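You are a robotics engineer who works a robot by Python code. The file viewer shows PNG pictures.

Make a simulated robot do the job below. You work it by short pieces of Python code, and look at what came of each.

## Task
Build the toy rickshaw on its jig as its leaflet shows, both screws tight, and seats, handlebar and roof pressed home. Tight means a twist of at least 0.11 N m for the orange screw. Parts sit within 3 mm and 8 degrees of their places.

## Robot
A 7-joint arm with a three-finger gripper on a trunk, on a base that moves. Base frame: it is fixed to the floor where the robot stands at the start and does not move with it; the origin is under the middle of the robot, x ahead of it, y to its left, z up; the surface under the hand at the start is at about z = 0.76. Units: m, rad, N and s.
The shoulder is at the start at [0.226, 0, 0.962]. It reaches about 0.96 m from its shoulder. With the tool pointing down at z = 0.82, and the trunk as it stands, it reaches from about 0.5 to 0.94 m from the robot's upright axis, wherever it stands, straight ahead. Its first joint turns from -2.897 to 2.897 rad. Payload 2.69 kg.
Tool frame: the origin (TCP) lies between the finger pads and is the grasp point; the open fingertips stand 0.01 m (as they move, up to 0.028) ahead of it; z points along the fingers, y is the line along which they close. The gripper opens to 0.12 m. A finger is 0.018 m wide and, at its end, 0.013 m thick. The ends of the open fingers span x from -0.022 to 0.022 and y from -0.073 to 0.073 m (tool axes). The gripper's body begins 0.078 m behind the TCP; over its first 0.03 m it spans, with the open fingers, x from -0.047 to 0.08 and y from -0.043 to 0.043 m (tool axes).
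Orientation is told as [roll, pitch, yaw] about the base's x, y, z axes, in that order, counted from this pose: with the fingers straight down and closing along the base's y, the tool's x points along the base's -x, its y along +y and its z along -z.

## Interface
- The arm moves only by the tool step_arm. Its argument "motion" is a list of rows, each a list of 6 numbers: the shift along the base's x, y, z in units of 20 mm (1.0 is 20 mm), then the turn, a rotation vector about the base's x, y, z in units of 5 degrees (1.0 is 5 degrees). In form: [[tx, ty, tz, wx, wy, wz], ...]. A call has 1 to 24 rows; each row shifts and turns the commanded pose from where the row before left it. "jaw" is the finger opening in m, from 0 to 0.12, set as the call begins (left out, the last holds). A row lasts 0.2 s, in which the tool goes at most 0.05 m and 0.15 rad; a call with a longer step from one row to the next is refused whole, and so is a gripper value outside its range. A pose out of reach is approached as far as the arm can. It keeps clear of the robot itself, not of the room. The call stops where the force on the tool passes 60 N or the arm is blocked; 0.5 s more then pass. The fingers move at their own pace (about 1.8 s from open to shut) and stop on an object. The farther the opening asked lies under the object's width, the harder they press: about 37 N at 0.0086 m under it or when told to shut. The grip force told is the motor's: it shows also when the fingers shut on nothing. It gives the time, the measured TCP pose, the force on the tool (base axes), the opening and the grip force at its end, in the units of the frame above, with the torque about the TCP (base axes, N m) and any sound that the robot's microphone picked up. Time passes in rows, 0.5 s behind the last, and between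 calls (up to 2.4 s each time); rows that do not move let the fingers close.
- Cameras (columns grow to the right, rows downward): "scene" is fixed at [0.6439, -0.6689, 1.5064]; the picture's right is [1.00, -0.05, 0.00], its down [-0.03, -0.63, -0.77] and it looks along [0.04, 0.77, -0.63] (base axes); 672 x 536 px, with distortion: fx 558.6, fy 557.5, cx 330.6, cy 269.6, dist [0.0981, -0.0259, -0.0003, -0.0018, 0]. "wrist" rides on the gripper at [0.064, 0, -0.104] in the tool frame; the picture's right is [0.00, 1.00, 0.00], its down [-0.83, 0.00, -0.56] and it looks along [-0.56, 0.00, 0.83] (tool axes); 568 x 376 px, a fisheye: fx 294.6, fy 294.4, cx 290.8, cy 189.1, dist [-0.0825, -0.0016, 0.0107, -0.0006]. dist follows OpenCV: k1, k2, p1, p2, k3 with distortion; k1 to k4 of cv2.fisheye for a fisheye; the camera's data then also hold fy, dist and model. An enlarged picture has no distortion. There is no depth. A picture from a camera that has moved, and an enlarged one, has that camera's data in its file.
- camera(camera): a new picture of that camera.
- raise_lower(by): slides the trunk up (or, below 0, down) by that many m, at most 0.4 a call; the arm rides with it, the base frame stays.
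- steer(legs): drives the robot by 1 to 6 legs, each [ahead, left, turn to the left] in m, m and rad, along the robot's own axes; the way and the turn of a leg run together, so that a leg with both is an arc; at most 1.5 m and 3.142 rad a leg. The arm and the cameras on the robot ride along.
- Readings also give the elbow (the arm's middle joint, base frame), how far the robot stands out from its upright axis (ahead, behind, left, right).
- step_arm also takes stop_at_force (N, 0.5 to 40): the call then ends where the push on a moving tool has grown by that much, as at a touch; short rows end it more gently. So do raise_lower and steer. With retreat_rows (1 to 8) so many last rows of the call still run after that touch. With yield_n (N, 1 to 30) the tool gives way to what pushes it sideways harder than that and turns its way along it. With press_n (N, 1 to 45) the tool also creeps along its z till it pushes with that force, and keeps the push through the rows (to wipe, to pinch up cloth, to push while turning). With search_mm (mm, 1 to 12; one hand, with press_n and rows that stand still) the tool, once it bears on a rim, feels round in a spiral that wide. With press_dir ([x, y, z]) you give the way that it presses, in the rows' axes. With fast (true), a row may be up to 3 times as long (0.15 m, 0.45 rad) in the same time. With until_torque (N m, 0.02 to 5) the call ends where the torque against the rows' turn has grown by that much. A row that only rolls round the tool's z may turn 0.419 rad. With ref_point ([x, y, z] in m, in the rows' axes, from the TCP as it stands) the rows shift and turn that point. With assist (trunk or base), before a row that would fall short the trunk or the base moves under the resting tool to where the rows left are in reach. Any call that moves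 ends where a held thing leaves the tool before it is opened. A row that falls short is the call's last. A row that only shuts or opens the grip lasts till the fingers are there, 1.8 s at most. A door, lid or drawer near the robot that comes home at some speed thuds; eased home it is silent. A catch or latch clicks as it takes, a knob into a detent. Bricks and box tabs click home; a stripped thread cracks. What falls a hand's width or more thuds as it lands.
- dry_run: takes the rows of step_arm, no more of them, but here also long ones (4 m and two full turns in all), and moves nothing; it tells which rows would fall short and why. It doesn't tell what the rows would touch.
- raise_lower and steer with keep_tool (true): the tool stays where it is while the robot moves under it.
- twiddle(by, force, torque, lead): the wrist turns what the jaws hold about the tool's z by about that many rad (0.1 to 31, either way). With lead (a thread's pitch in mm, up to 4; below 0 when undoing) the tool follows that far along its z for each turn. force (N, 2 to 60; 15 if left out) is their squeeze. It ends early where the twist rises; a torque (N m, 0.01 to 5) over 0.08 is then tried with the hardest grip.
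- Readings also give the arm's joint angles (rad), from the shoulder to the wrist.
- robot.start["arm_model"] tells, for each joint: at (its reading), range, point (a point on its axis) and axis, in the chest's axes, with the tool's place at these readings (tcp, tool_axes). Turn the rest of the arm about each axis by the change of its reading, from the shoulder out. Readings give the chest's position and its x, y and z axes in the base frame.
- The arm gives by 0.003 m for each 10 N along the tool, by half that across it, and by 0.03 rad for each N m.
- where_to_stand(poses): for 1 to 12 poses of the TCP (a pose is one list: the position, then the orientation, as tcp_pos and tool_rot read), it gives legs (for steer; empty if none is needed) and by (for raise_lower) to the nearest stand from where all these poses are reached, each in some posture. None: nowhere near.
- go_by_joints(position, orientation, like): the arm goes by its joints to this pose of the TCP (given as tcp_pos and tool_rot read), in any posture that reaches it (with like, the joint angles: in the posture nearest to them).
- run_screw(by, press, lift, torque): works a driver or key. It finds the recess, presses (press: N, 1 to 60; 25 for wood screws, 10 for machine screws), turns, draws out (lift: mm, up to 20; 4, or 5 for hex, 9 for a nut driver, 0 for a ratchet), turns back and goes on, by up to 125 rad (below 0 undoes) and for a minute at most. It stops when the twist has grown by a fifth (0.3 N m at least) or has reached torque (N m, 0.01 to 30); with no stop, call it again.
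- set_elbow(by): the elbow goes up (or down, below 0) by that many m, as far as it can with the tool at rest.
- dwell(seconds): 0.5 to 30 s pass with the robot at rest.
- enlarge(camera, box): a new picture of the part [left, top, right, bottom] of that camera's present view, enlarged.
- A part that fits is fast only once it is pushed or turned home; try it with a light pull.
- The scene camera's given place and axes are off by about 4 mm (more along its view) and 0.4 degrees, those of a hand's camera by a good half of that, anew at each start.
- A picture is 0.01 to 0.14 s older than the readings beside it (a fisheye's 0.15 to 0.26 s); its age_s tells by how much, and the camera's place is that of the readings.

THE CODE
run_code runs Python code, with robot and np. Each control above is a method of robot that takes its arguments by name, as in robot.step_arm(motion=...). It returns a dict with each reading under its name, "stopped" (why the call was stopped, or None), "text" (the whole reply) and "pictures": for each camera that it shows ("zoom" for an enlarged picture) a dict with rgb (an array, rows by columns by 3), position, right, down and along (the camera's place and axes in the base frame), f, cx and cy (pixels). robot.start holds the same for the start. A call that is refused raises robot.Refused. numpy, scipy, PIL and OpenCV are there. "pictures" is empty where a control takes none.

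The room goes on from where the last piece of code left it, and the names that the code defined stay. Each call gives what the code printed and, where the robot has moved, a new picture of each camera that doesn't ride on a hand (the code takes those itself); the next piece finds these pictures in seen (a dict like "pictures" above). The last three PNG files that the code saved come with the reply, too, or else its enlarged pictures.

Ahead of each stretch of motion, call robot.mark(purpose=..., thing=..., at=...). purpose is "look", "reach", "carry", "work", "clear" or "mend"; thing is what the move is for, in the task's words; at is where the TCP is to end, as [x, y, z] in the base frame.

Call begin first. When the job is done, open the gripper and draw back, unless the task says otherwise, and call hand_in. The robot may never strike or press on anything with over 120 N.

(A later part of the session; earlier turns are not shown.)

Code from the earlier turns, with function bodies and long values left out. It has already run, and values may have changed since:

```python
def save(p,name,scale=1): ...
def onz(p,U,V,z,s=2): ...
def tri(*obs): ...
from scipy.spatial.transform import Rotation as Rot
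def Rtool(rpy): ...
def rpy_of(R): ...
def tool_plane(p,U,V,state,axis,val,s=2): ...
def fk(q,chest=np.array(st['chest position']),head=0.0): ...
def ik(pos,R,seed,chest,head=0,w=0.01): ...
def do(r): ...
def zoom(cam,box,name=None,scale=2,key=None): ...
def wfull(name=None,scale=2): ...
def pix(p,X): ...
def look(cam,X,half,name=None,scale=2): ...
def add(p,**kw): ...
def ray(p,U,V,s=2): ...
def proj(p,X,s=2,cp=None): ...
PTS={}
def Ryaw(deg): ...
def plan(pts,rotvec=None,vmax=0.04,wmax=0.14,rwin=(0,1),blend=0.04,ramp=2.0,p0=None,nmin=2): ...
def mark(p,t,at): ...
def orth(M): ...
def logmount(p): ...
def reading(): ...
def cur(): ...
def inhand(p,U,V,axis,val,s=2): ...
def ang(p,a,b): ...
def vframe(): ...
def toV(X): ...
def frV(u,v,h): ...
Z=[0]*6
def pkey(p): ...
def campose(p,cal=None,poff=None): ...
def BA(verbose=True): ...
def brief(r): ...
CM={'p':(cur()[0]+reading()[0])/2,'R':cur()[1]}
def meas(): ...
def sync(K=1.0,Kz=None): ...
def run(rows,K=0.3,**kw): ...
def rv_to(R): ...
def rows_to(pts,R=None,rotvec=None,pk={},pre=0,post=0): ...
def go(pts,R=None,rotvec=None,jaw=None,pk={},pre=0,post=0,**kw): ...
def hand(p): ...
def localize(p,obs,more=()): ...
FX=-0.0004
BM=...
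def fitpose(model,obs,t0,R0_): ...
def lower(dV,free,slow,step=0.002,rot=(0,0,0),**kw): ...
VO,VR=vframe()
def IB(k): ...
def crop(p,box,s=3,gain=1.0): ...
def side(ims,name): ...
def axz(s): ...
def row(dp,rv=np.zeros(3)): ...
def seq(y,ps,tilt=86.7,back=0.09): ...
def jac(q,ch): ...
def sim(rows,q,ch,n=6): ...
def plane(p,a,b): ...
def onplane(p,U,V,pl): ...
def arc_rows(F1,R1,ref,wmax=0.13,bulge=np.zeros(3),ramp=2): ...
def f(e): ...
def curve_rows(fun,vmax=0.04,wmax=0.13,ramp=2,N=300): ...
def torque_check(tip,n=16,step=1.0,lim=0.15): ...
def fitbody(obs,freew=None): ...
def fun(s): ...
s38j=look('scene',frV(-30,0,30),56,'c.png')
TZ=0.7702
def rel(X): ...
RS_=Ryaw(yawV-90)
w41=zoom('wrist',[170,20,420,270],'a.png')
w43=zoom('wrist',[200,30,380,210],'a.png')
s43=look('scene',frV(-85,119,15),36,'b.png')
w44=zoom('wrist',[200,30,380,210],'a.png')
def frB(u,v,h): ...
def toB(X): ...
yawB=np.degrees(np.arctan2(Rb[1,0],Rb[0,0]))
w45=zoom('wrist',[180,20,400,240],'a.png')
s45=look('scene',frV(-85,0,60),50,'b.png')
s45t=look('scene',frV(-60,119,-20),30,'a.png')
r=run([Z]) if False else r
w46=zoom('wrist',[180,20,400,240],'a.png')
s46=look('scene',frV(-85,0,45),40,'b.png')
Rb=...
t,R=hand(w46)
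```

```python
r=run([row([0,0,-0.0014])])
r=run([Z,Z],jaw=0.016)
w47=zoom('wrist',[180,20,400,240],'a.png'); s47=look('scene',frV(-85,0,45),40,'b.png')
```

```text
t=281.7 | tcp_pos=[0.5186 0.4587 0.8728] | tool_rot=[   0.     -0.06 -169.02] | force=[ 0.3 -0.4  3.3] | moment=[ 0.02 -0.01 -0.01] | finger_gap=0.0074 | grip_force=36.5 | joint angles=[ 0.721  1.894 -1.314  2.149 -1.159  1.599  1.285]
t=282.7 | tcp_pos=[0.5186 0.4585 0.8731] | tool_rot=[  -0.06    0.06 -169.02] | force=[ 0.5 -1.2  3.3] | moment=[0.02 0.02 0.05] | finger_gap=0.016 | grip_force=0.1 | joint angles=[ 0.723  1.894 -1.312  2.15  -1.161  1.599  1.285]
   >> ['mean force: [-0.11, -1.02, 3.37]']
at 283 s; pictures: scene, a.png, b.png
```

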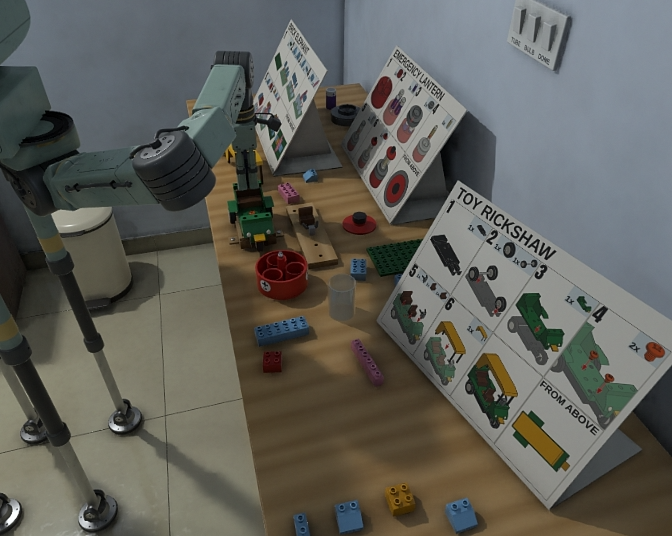

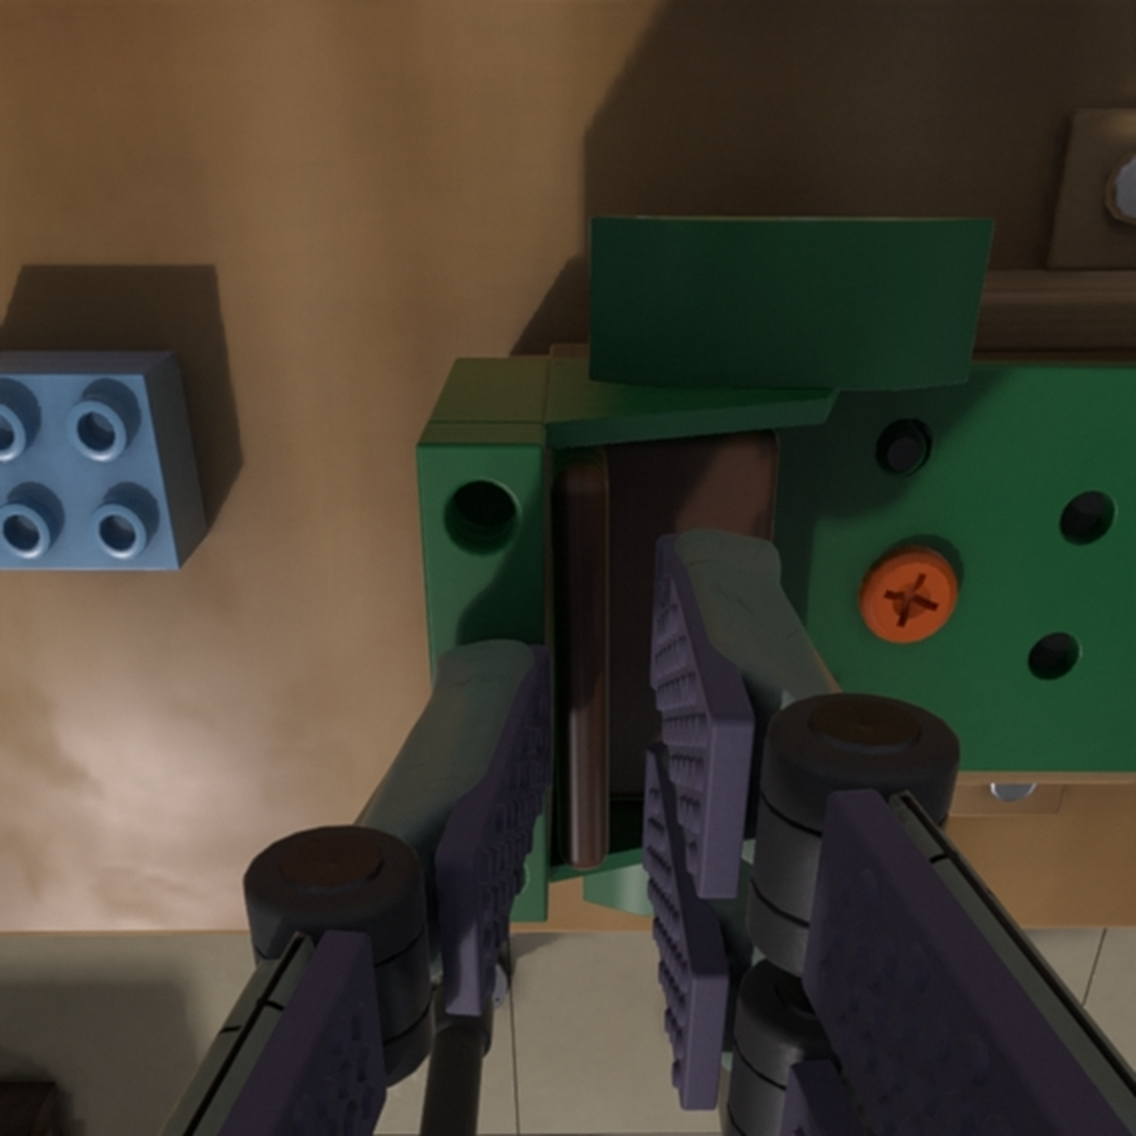

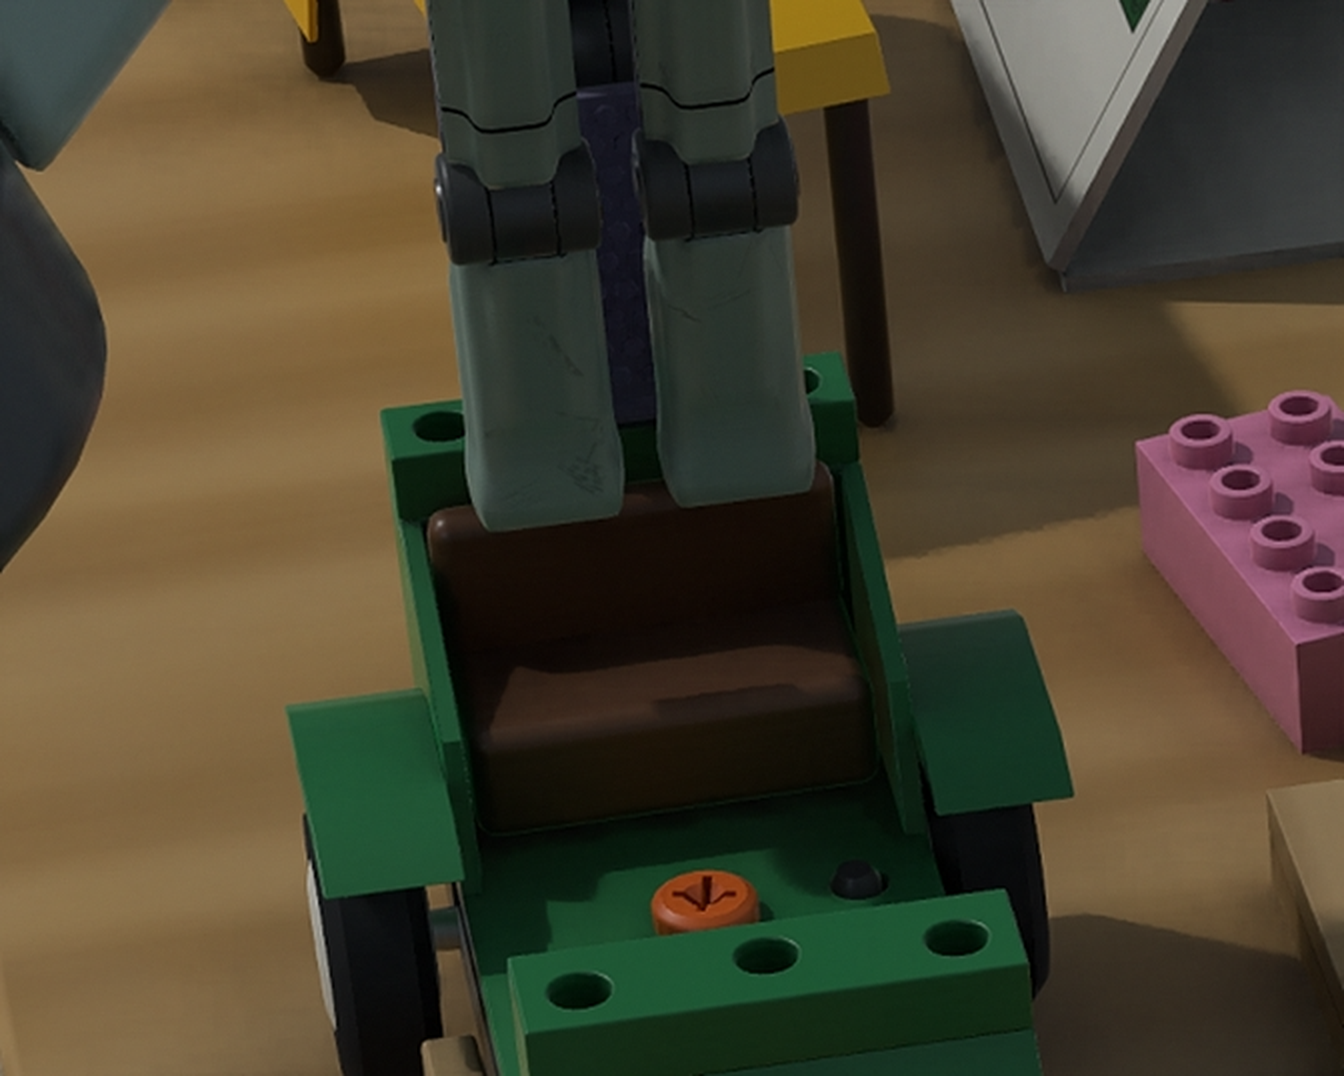

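```python
tb,Rb=fitbody([(s47,dict(bFp=(579,990),bFc=(766,956),bFm=(956,938),bRp=(441,426))),
  (w47,dict(bRm=(481,517),bpR=(905,446),bd1=(1087,517),bd2=(1054,655),bbl0=(544,445),bbl1=(418,444)))],w47)
t,R=hand(w47); print('hand in body',toB(t))
CM['p'],CM['R']=t-[0,0,0.001],R.copy()
tg=frB(-83.3,0.4,61)
mark('work','rear seat',frB(-83.3,0.4,53))
r=go([frB(-99,0.4,86),frB(-83.3,0.4,86),frB(-83.3,0.4,75),tg],Ryaw(yawB-90),jaw=0.0,pk=dict(vmax=0.05),post=2)
w48=zoom('wrist',[180,20,400,240],'a.png'); s48=look('scene',frV(-85,0,45),40,'b.png')
```

```text
body u,v,yaw [-0.2926  0.0498] -0.8531932792191207 off [ 0.5  1.   0.3  0.2  0.7 -0.4] res [ 0.4  0.2 -0.3 -0.5 -1.  -0.7  0.9  1.5  2.3 -0.4 -0.1  0.4  0.5  0.2  0.4 -0.6 -3.  -0.1  0.1  0.4]
hand in body [-100.7532    0.4918   82.0962]
t=283.8 | tcp_pos=[0.5198 0.4444 0.8625] | tool_rot=[  -0.97    0.   -168.74] | force=[-2.9  9.3 25.1] | moment=[0.48 0.24 0.05] | finger_gap=0.0001 | grip_force=27.7 | joint angles=[ 0.771  1.866 -1.323  2.176 -1.182  1.581  1.253]
   >> ['mean force: [-3.61, 11.49, 25.89]', 'heard: snap']
   at [0.5197 0.4447 0.8627] err cam [-1.6  3.6 11.2] read [-1.3  2.9 10.8] rpy [  -0.99    0.01 -168.74]
at 284 s; pictures: scene, a.png, b.png
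```

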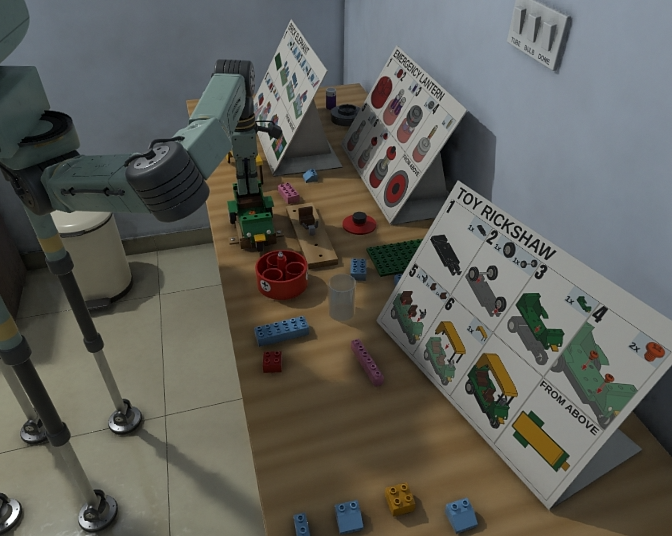

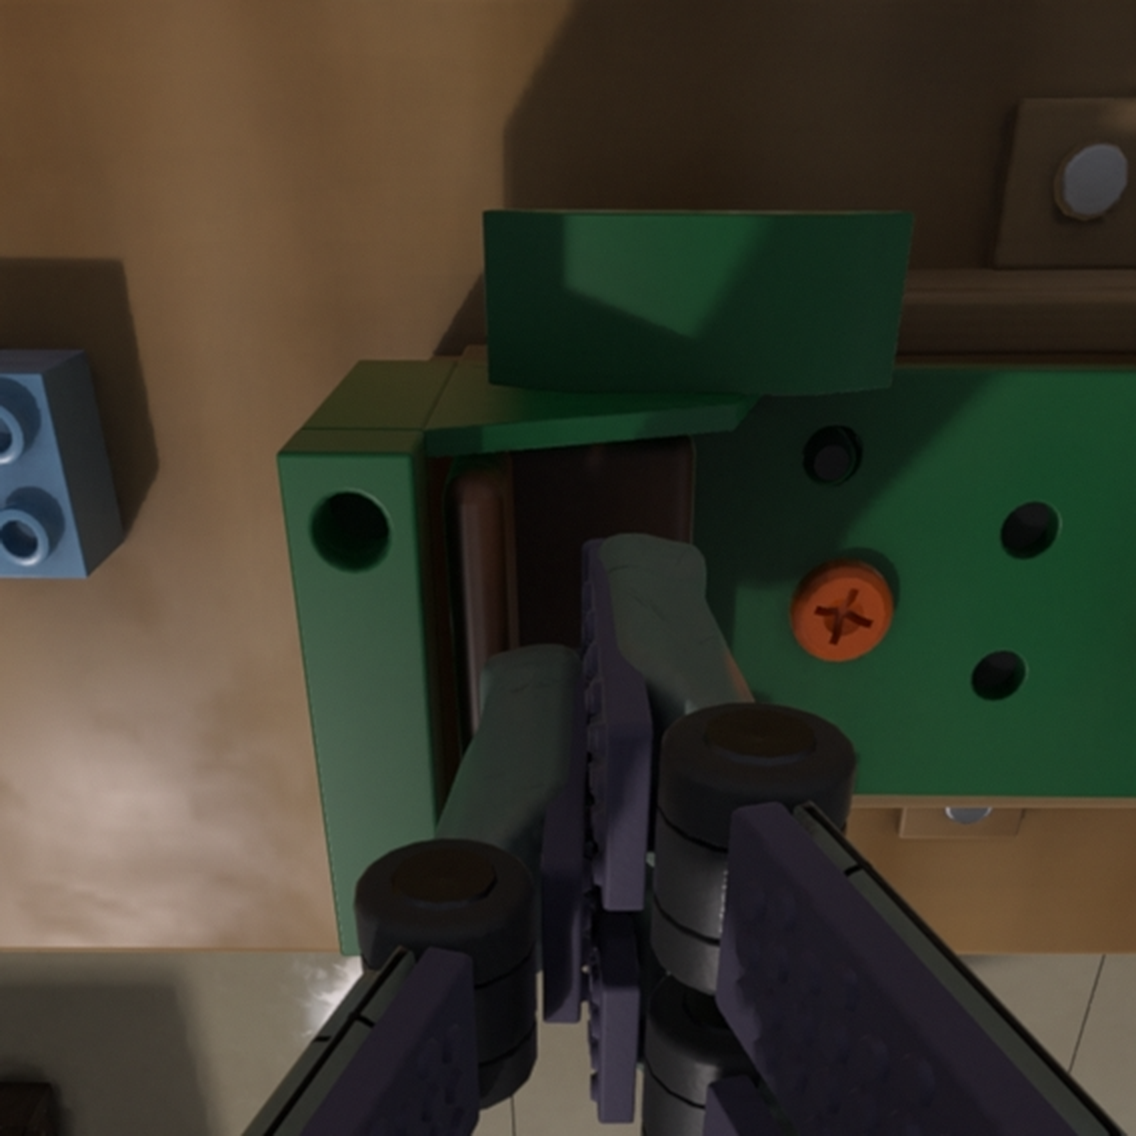

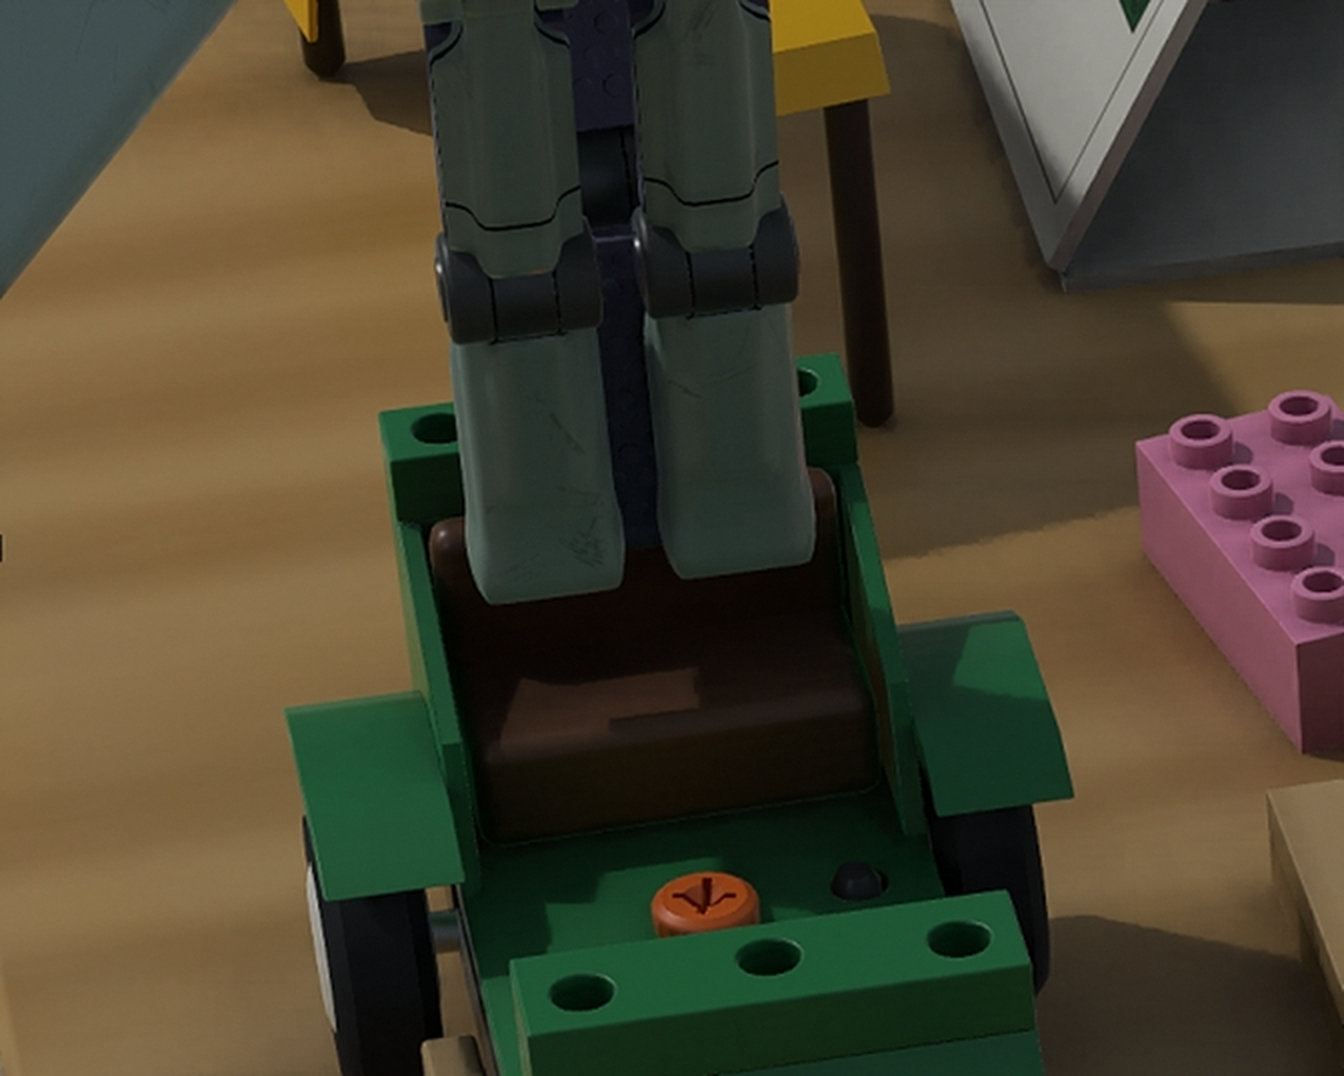

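```python
tb,Rb=fitbody([(s48,dict(bFp=(582,992),bFc=(768,957),bFm=(959,940),bRp=(438,428))),
  (w48,dict(bRm=(351,530),bpR=(833,455),bd1=(1031,529),bd2=(999,675),bbl0=(412,453),bbl1=(279,453)))],w48)
t,R=hand(w48); print('hand in body',toB(t))
s48z=look('scene',frB(-80,0,15),22,'a.png')
import PIL.Image as I
im=np.clip((s48z['rgb']/255.)**0.55*330,0,255).astype(np.uint8); I.fromarray(im).resize((im.shape[1]*2,im.shape[0]*2),I.LANCZOS).save('a.png')
def onu(p,uv,u,to=None,Rm=None):
    o,d=ray(p,*uv); o=(to or toB)(o); d=(Rb if Rm is None else Rm).T@d; return o+d*(u-o[0])/d[0]
print('now',onu(s48,(500,843),-74.5),onu(s48,(865,792),-74.5))
print('tray',onu(s43,(505,891),-60.5,toV,VR)-[0,0,1000*(TZ-VO[2])])
print('backrest top now',onu(s48,(455,520),-104),onu(s48,(820,468),-104),'tray',onu(s43,(470,538),-90,toV,VR)-[0,0,1000*(TZ-VO[2])])
```

```text
body u,v,yaw [0.1223 0.1745] -0.5606965542868143 off [-0.7 -0.3 -0.2  0.3  0.6 -0.4] res [ 0.2  0.2  0.3 -0.  -1.4 -1.7  1.1  1.8  1.9 -0.1  1.  -0.4 -0.7  1.   0.4 -1.2 -2.   0.8 -0.3 -0.2]
hand in body [-87.3347  -0.9255  72.0593]
now [-74.5    -25.0364   6.5742] [-74.5     25.4433   6.5419]
tray [-60.5     93.9911   2.4064]
backrest top now [-104.      -23.8183   40.3608] [-104.       26.6933   40.8797] tray [-90.      97.3611  36.4895]
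at 284 s; pictures: a.png
```

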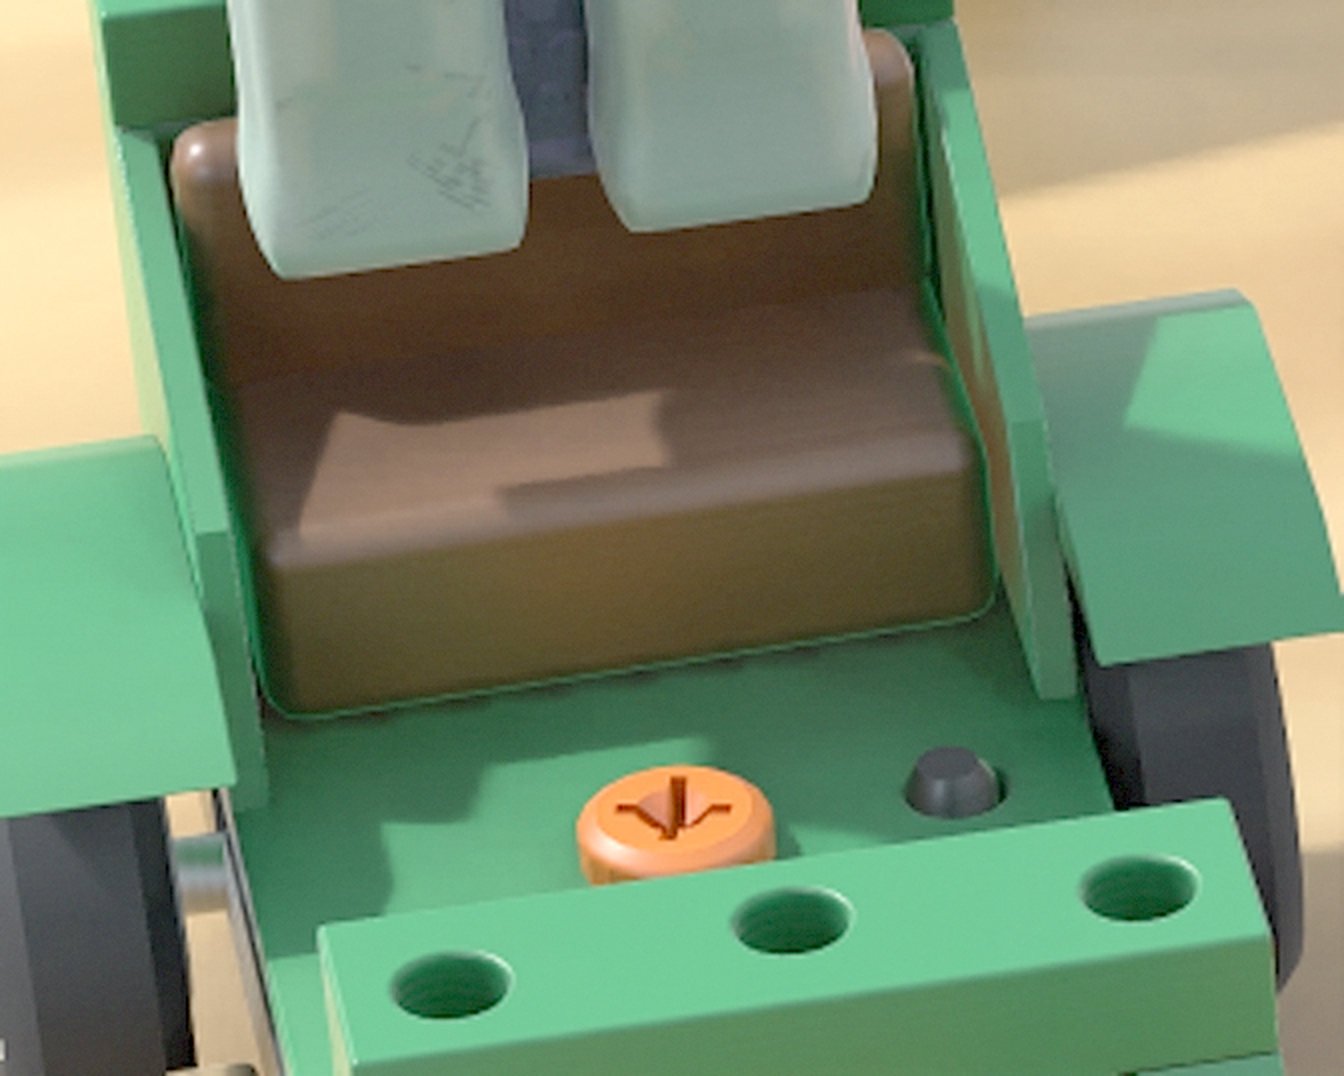

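```python
CM['p'],CM['R']=tg.copy(),Ryaw(yawB-90)
g=frV(-28.0,119.7,0); g[2]=0.852
mark('reach',"driver's seat",[g[0],g[1],0.821])
r=go([frB(-83.3,0.4,105),frV(-45,85,105),g+[0,0,0.02],g],RS_,jaw=0.028,post=2)
w49=zoom('wrist',[170,20,420,270],'a.png'); s49=look('scene',frV(-30,119,5),36,'b.png')
```

```text
t=285.7 | tcp_pos=[0.6456 0.4117 0.8542] | tool_rot=[   0.46   -0.4  -167.99] | force=[-0.1 -0.7  0.2] | moment=[ 0.02 -0.01  0.02] | finger_gap=0.0283 | grip_force=0.1 | joint angles=[ 0.703  1.817 -1.433  1.81  -1.299  1.651  0.922]
   >> ['mean force: [-0.07, 0.17, -0.5]']
   at [0.6461 0.4116 0.8537] err cam [-1.5 -0.1  1.3] read [-2.5  0.   2.2] rpy [   0.39   -0.32 -167.92]
at 286 s; pictures: scene, a.png, b.png
```

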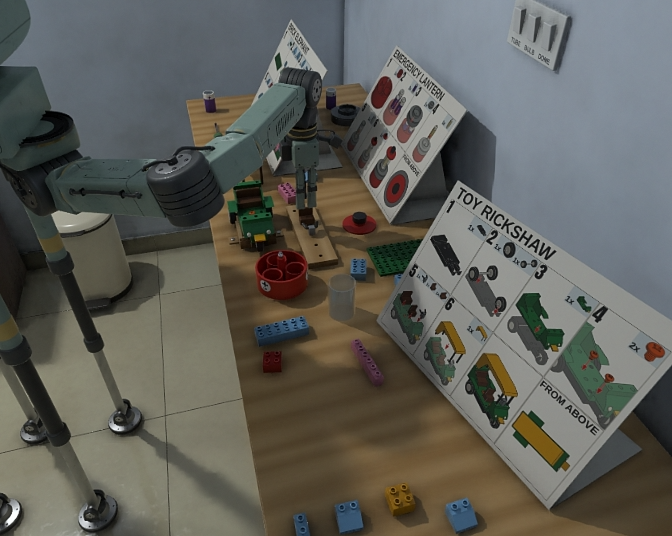

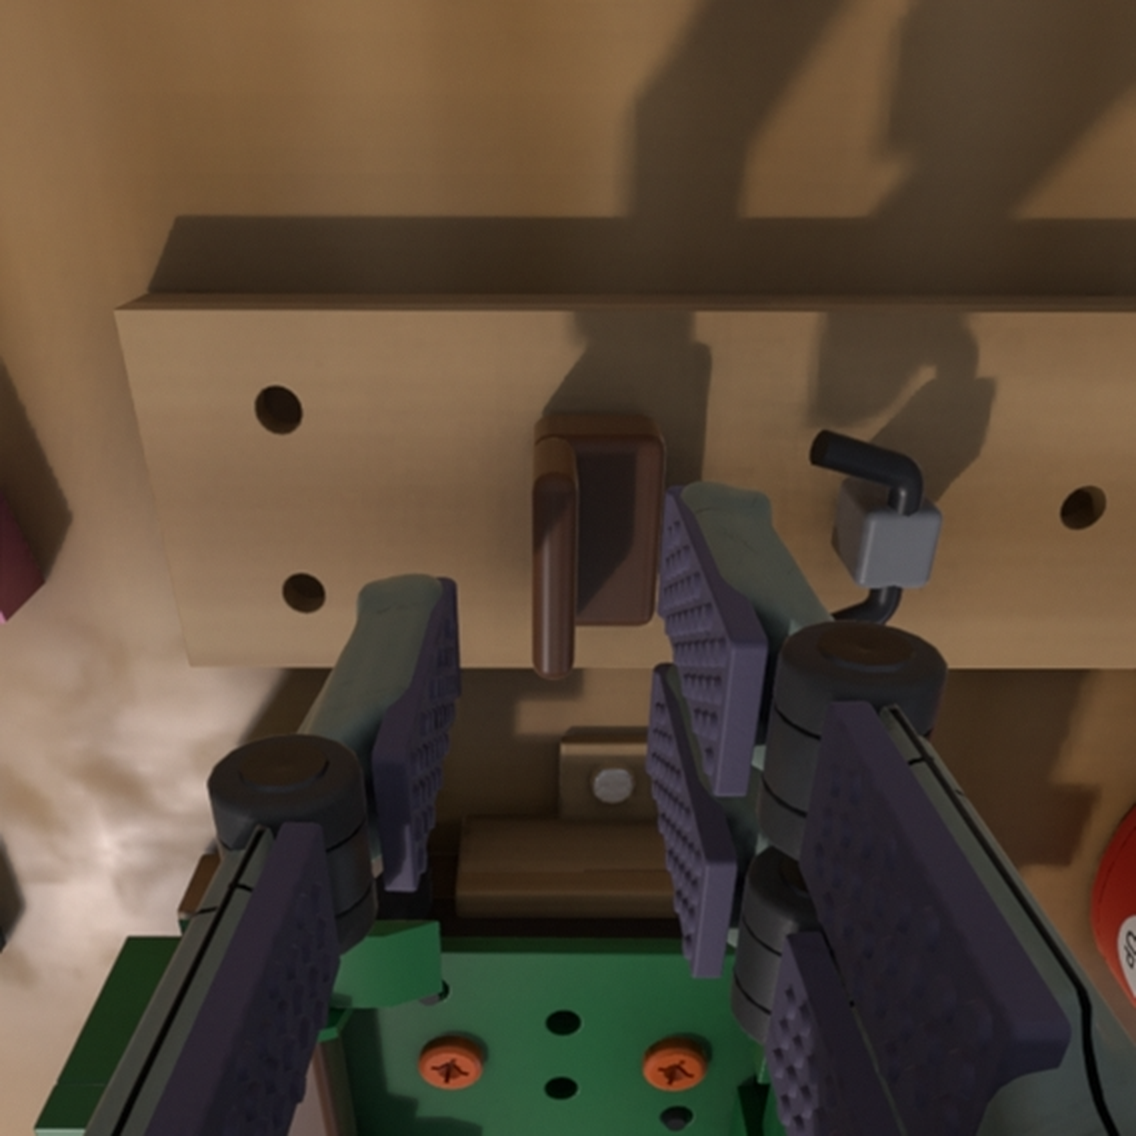

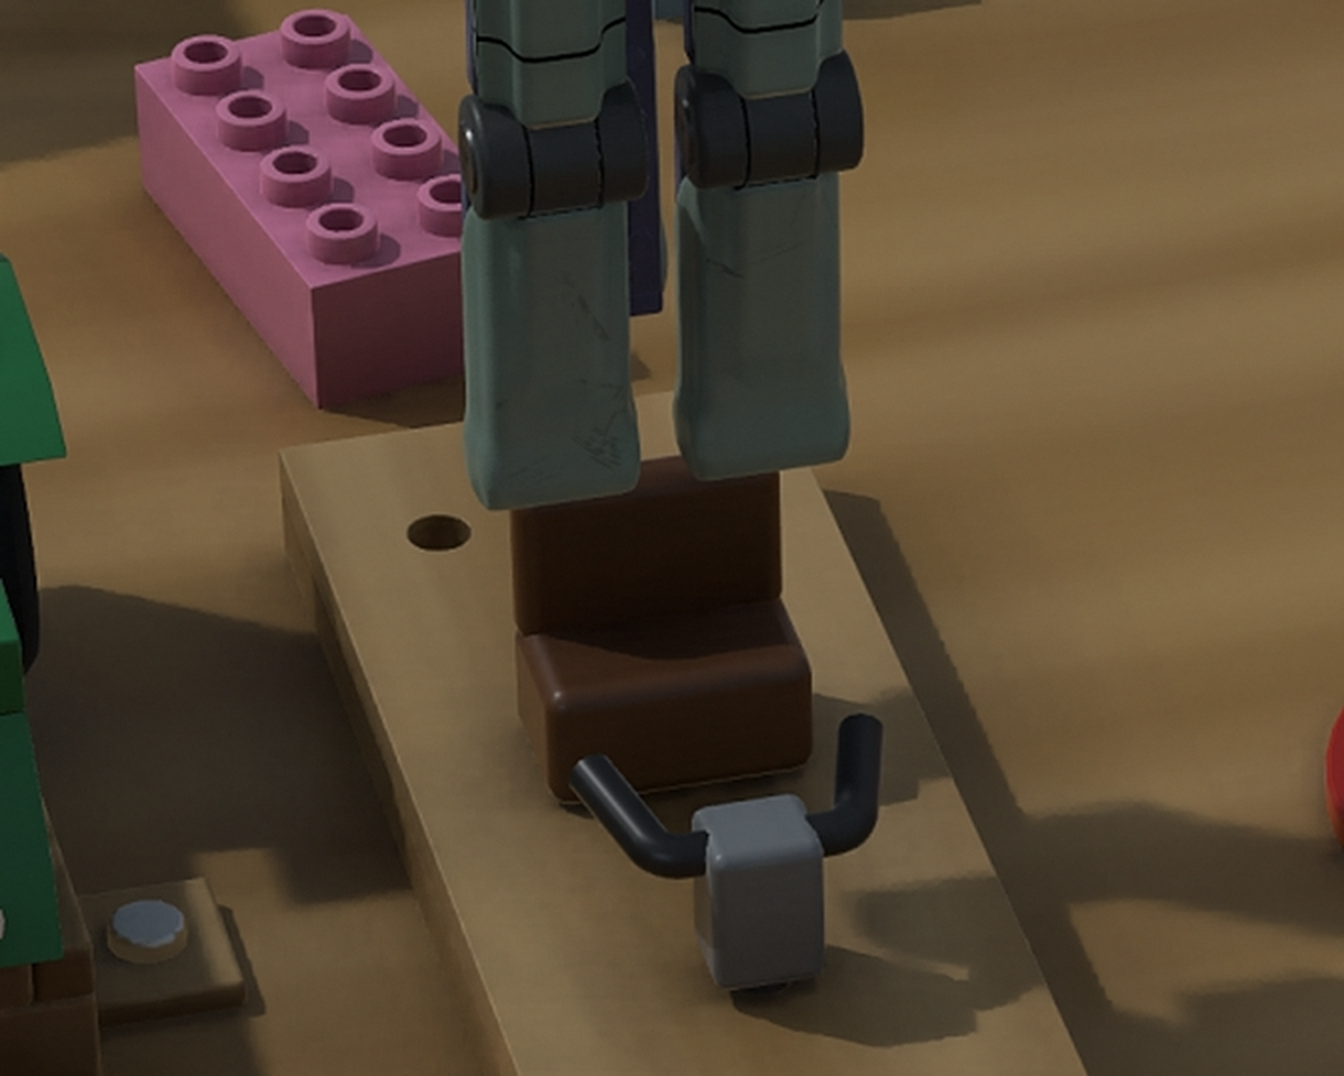

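```python
tb,Rb=fitbody([(s48,dict(bFp=(582,992),bFc=(768,957),bFm=(959,940),bRp=(438,428))),
  (w48,dict(bRm=(351,530),bpR=(833,455),bd1=(1031,529),bd2=(999,675),bbl0=(412,453),bbl1=(279,453)))],w48)
PTS['trayRp']=onz(w43,459,356,TZ); print(toV(PTS['trayRp']),toV(onz(w41,485,319,TZ)),toV(PTS['trayRm']))
localize(w49,[('trayRm',(190,666)),('trayRp',(116,310)),(frB(*BM['bd1']),(563,1022)),(frB(*BM['bd2']),(561,1087)),('hbT',(899,549))])
t,R=hand(w49); print('hand',t,toV(t),np.degrees(rpy_of(R)))
for n,uv in [('th1',(278,410)),('th2',(304,593)),('th5',(1083,507))]:
    PTS[n]=onz(w49,*uv,TZ); print(n,toV(PTS[n]))
for uv in [(556,480),(553,678),(533,500),(579,500)]:
    X=onz(w49,*uv,0.8065); print(toV(X), 1000*R.T@(X-t))
for uv in [(665,445),(654,618),(620,438),(620,624)]:
    X=onz(w49,*uv,TZ+0.0165); print(toV(X), 1000*R.T@(X-t))
for uv in [(866,515),(940,515),(858,585),(930,585),(820,448)]:
    print('hb',toV(onz(w49,*uv,0.792)))
print('finger middle',toV(t+R@[FX,0,0.0323]))
```

```text
body u,v,yaw [0.1223 0.1745] -0.5606965542868143 off [-0.7 -0.3 -0.2  0.3  0.6 -0.4] res [ 0.2  0.2  0.3 -0.  -1.4 -1.7  1.1  1.8  1.9 -0.1  1.  -0.4 -0.7  1.   0.4 -1.2 -2.   0.8 -0.3 -0.2]
[-100.6  152.3  -20.5] [-101.1  152.2  -20.5] [-100.8   87.3  -20.3]
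offset [-0.47  0.19 -0.03 -0.78 -0.69  2.76] res px [-0.  -2.7  1.6 -1.  -0.4  1.1 -0.7  1.5 -0.9  1.4]
hand [0.6461 0.4118 0.8533] [-28.6 117.7  62.6] [   0.3683   -0.2805 -168.0059]
th1 [-76.4 136.4 -20.5]
th2 [-76.1 102.4 -20.5]
th5 [ 69.2 119.7 -20.5]
[-28.5 135.6  15.8] [18.0488 -0.1887 46.7035]
[-28.6 103.2  15.8] [-14.3172  -0.3217  46.8611]
[-31.8 132.6  15.8] [15.0894 -3.543  46.6964]
[-25.1 132.6  15.8] [15.1121  3.2313 46.7398]
[-10.6 135.2  -4. ] [17.7546 17.6068 66.6199]
[-10.4 104.9  -4. ] [-12.5604  17.7802  66.7695]
[-17.9 136.3  -4. ] [18.8367 10.2691 66.5675]
[-16.4 103.7  -4. ] [-13.7397  11.7657  66.7366]
hb [ 22.4 125.5   1.3]
hb [ 34.5 125.6   1.3]
hb [ 23.2 113.4   1.3]
hb [ 35.5 113.5   1.3]
hb [ 13.2 136.3   1.3]
finger middle [-28.4 117.2  30.3]
at 286 s; pictures: none, as the robot has not moved
```

```python
CM['p'],CM['R']=t.copy(),R.copy()
g=frV(-28.5,120.0,0); g[2]=0.8218
d=g-t; rv=Rot.from_matrix(RS_@R.T).as_rotvec(); dl=d*[1,1,0]; dz=d*[0,0,1]
r=run([row(dl*.7+dz*.25,rv*.7),row(dl*.3+dz*.35,rv*.3),row(dz*.28),row(dz*.12),Z],jaw=0.017)
if abs(r['force'][2])<5:
    r=run([Z,Z,Z],jaw=0.0)
w50=zoom('wrist',[200,30,380,210],'a.png'); s50=look('scene',frV(-25,119,0),30,'b.png')
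```

```text
t=287.1 | tcp_pos=[0.6509 0.4128 0.822 ] | tool_rot=[  -0.17   -0.06 -167.88] | force=[-0.4 -0.4  0. ] | moment=[ 0.03 -0.01  0.02] | finger_gap=0.0168 | grip_force=0.1 | joint angles=[ 0.702  1.777 -1.48   1.822 -1.346  1.604  0.922]
t=288.5 | tcp_pos=[0.6509 0.4128 0.8221] | tool_rot=[  -0.17   -0.06 -167.88] | force=[-0.6 -0.4  1. ] | moment=[0.01 0.01 0.  ] | finger_gap=0.0072 | grip_force=37.2 | joint angles=[ 0.702  1.777 -1.48   1.822 -1.346  1.604  0.922]
   >> ['mean force: [0.18, -0.09, -0.09]']
at 289 s; pictures: scene, a.png, b.png
```

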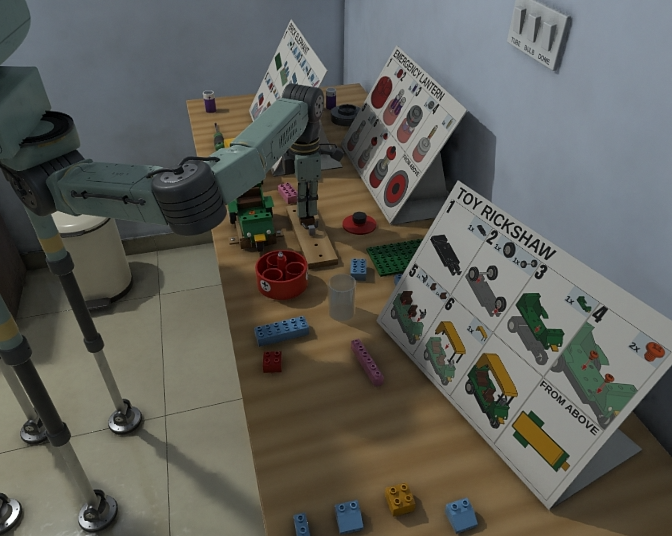

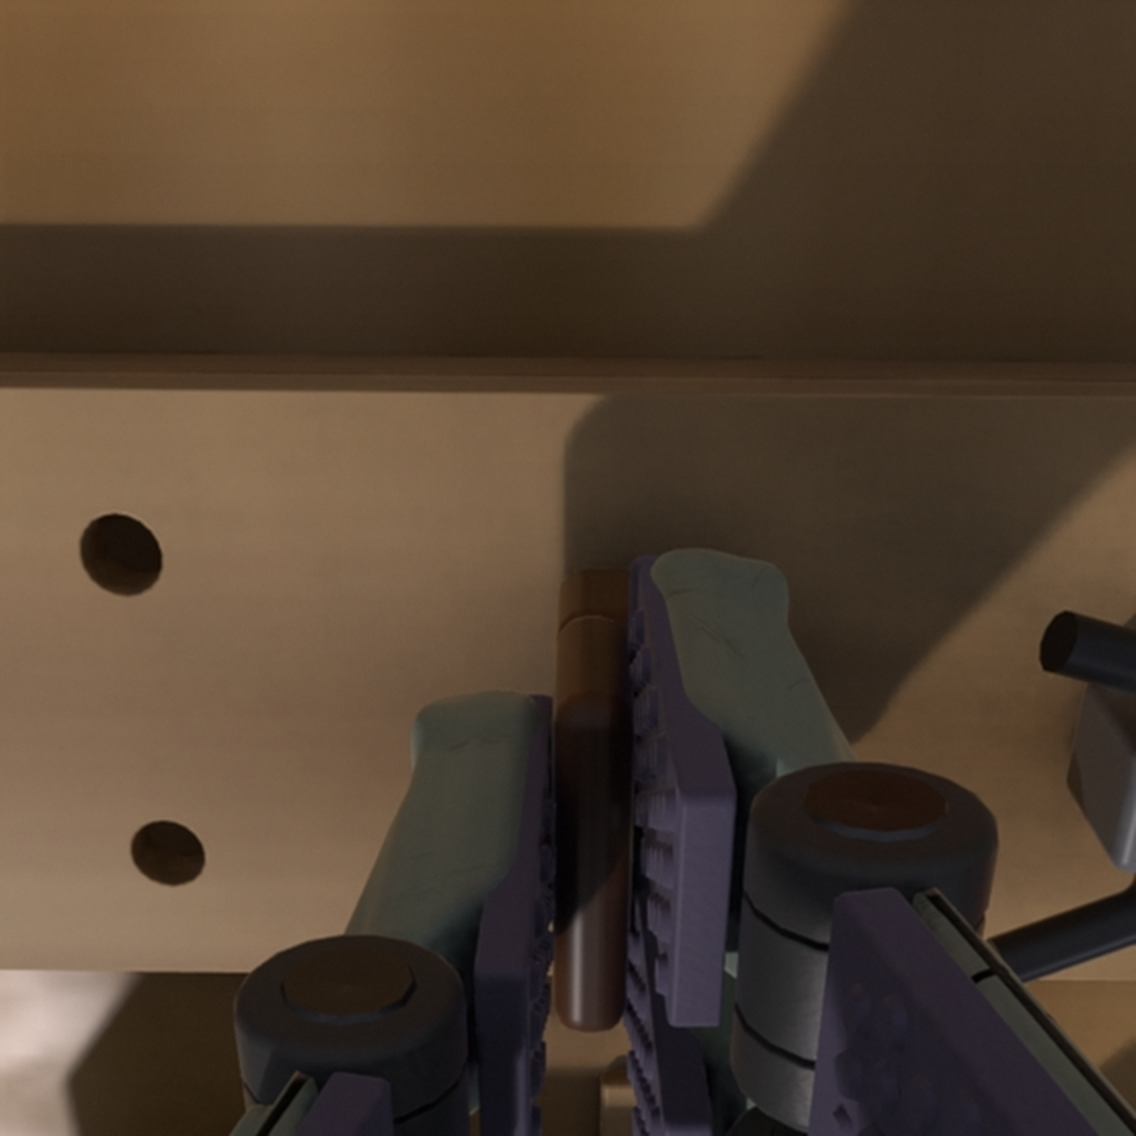

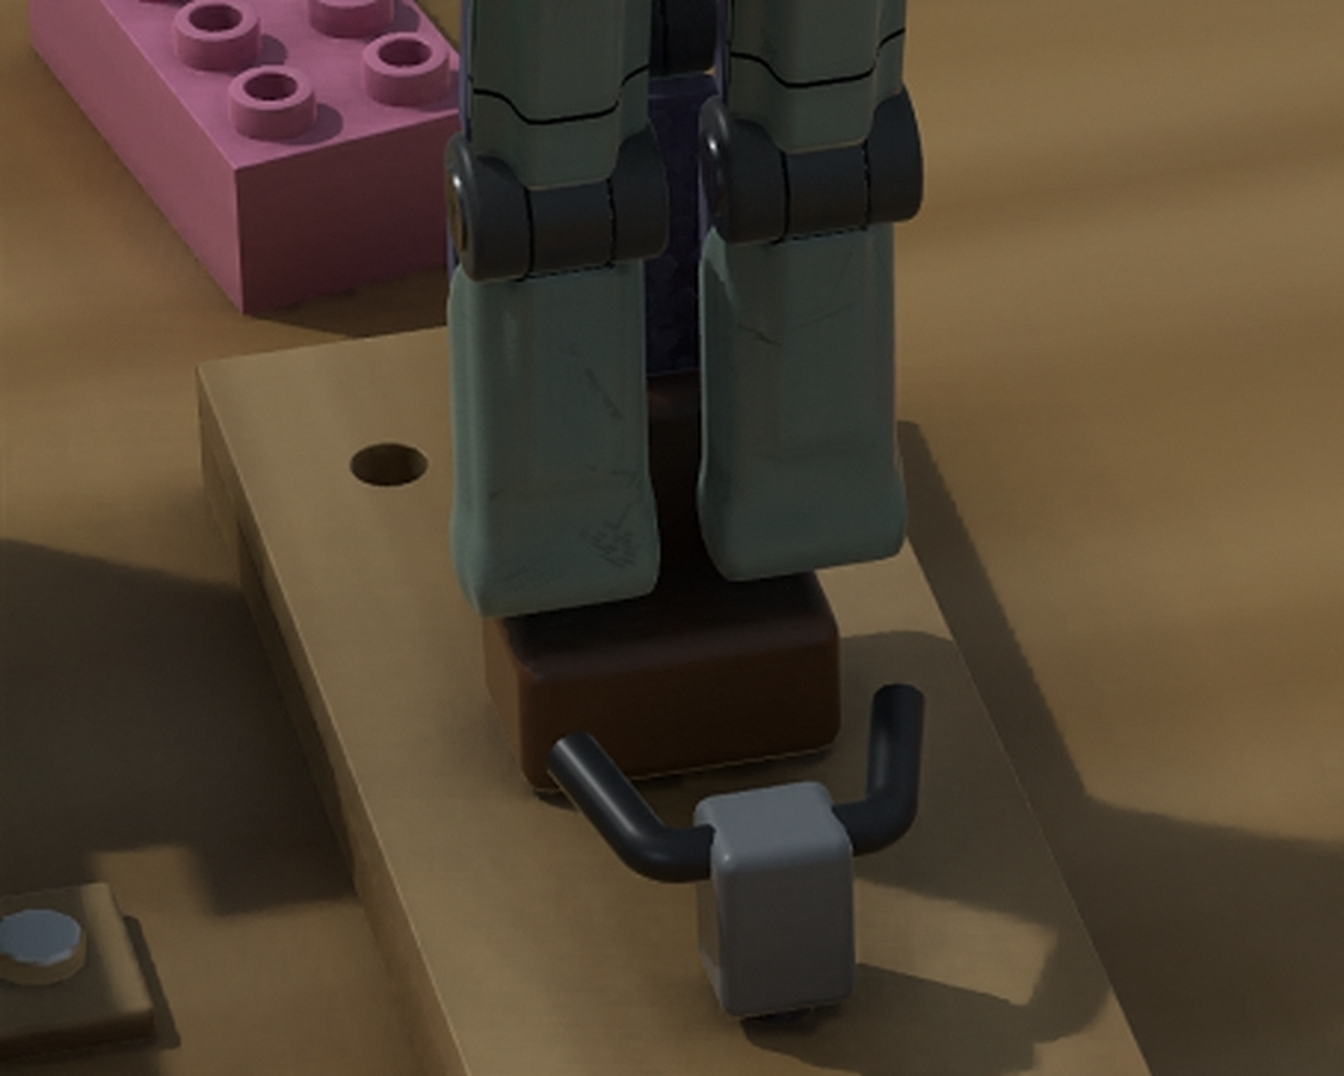

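```python
localize(w50,[('th1',(121,554)),('th2',(168,852))])
t50,R50=hand(w50); print('hand',toV(t50))
SEAT=R50.T@(frV(-21.15,119.5,0)*[1,1,0]+[0,0,TZ]-t50); print('seat base in hand',1000*SEAT)
p0=CM['p'].copy(); yawB=np.degrees(np.arctan2(Rb[1,0],Rb[0,0])); RB_=Ryaw(yawB-90)
fin=frB(-25.7,0,4.8)-RB_@SEAT; print(toB(fin))
mark('carry',"driver's seat",fin)
r=go([p0+[0,0,0.03],p0+[0,0,0.065]+VR@[0,-0.02,0],fin+[0,0,0.042],fin+[0,0,0.017]],RB_,post=2)
w51=zoom('wrist',[170,20,420,270],'a.png'); s51=look('scene',frV(-30,50,20),70,'b.png')
```

```text
offset [ 0.98 -0.3  -0.24  0.4   0.33 -0.13] res px [-0.9 -0.3  1.1  0.1]
hand [-28.6 121.4  31.5]
seat base in hand [-1.9499  7.4455 51.9044]
[-33.1455   1.9499  56.7044]
t=290.4 | tcp_pos=[0.5346 0.3914 0.8638] | tool_rot=[  -0.17    0.   -168.28] | force=[1.2 0.2 0. ] | moment=[-0.02  0.   -0.01] | finger_gap=0.0072 | grip_force=37.1 | joint angles=[ 0.902  1.836 -1.3    2.18  -1.197  1.628  1.121]
   >> ['mean force: [0.21, 0.43, -0.15]']
   at [0.5348 0.392  0.8637] err cam [ 2.6  0.3 -0.8] read [ 2.2 -0.8 -0.6] rpy [  -0.16   -0.05 -168.29]
at 290 s; pictures: scene, a.png, b.png
```

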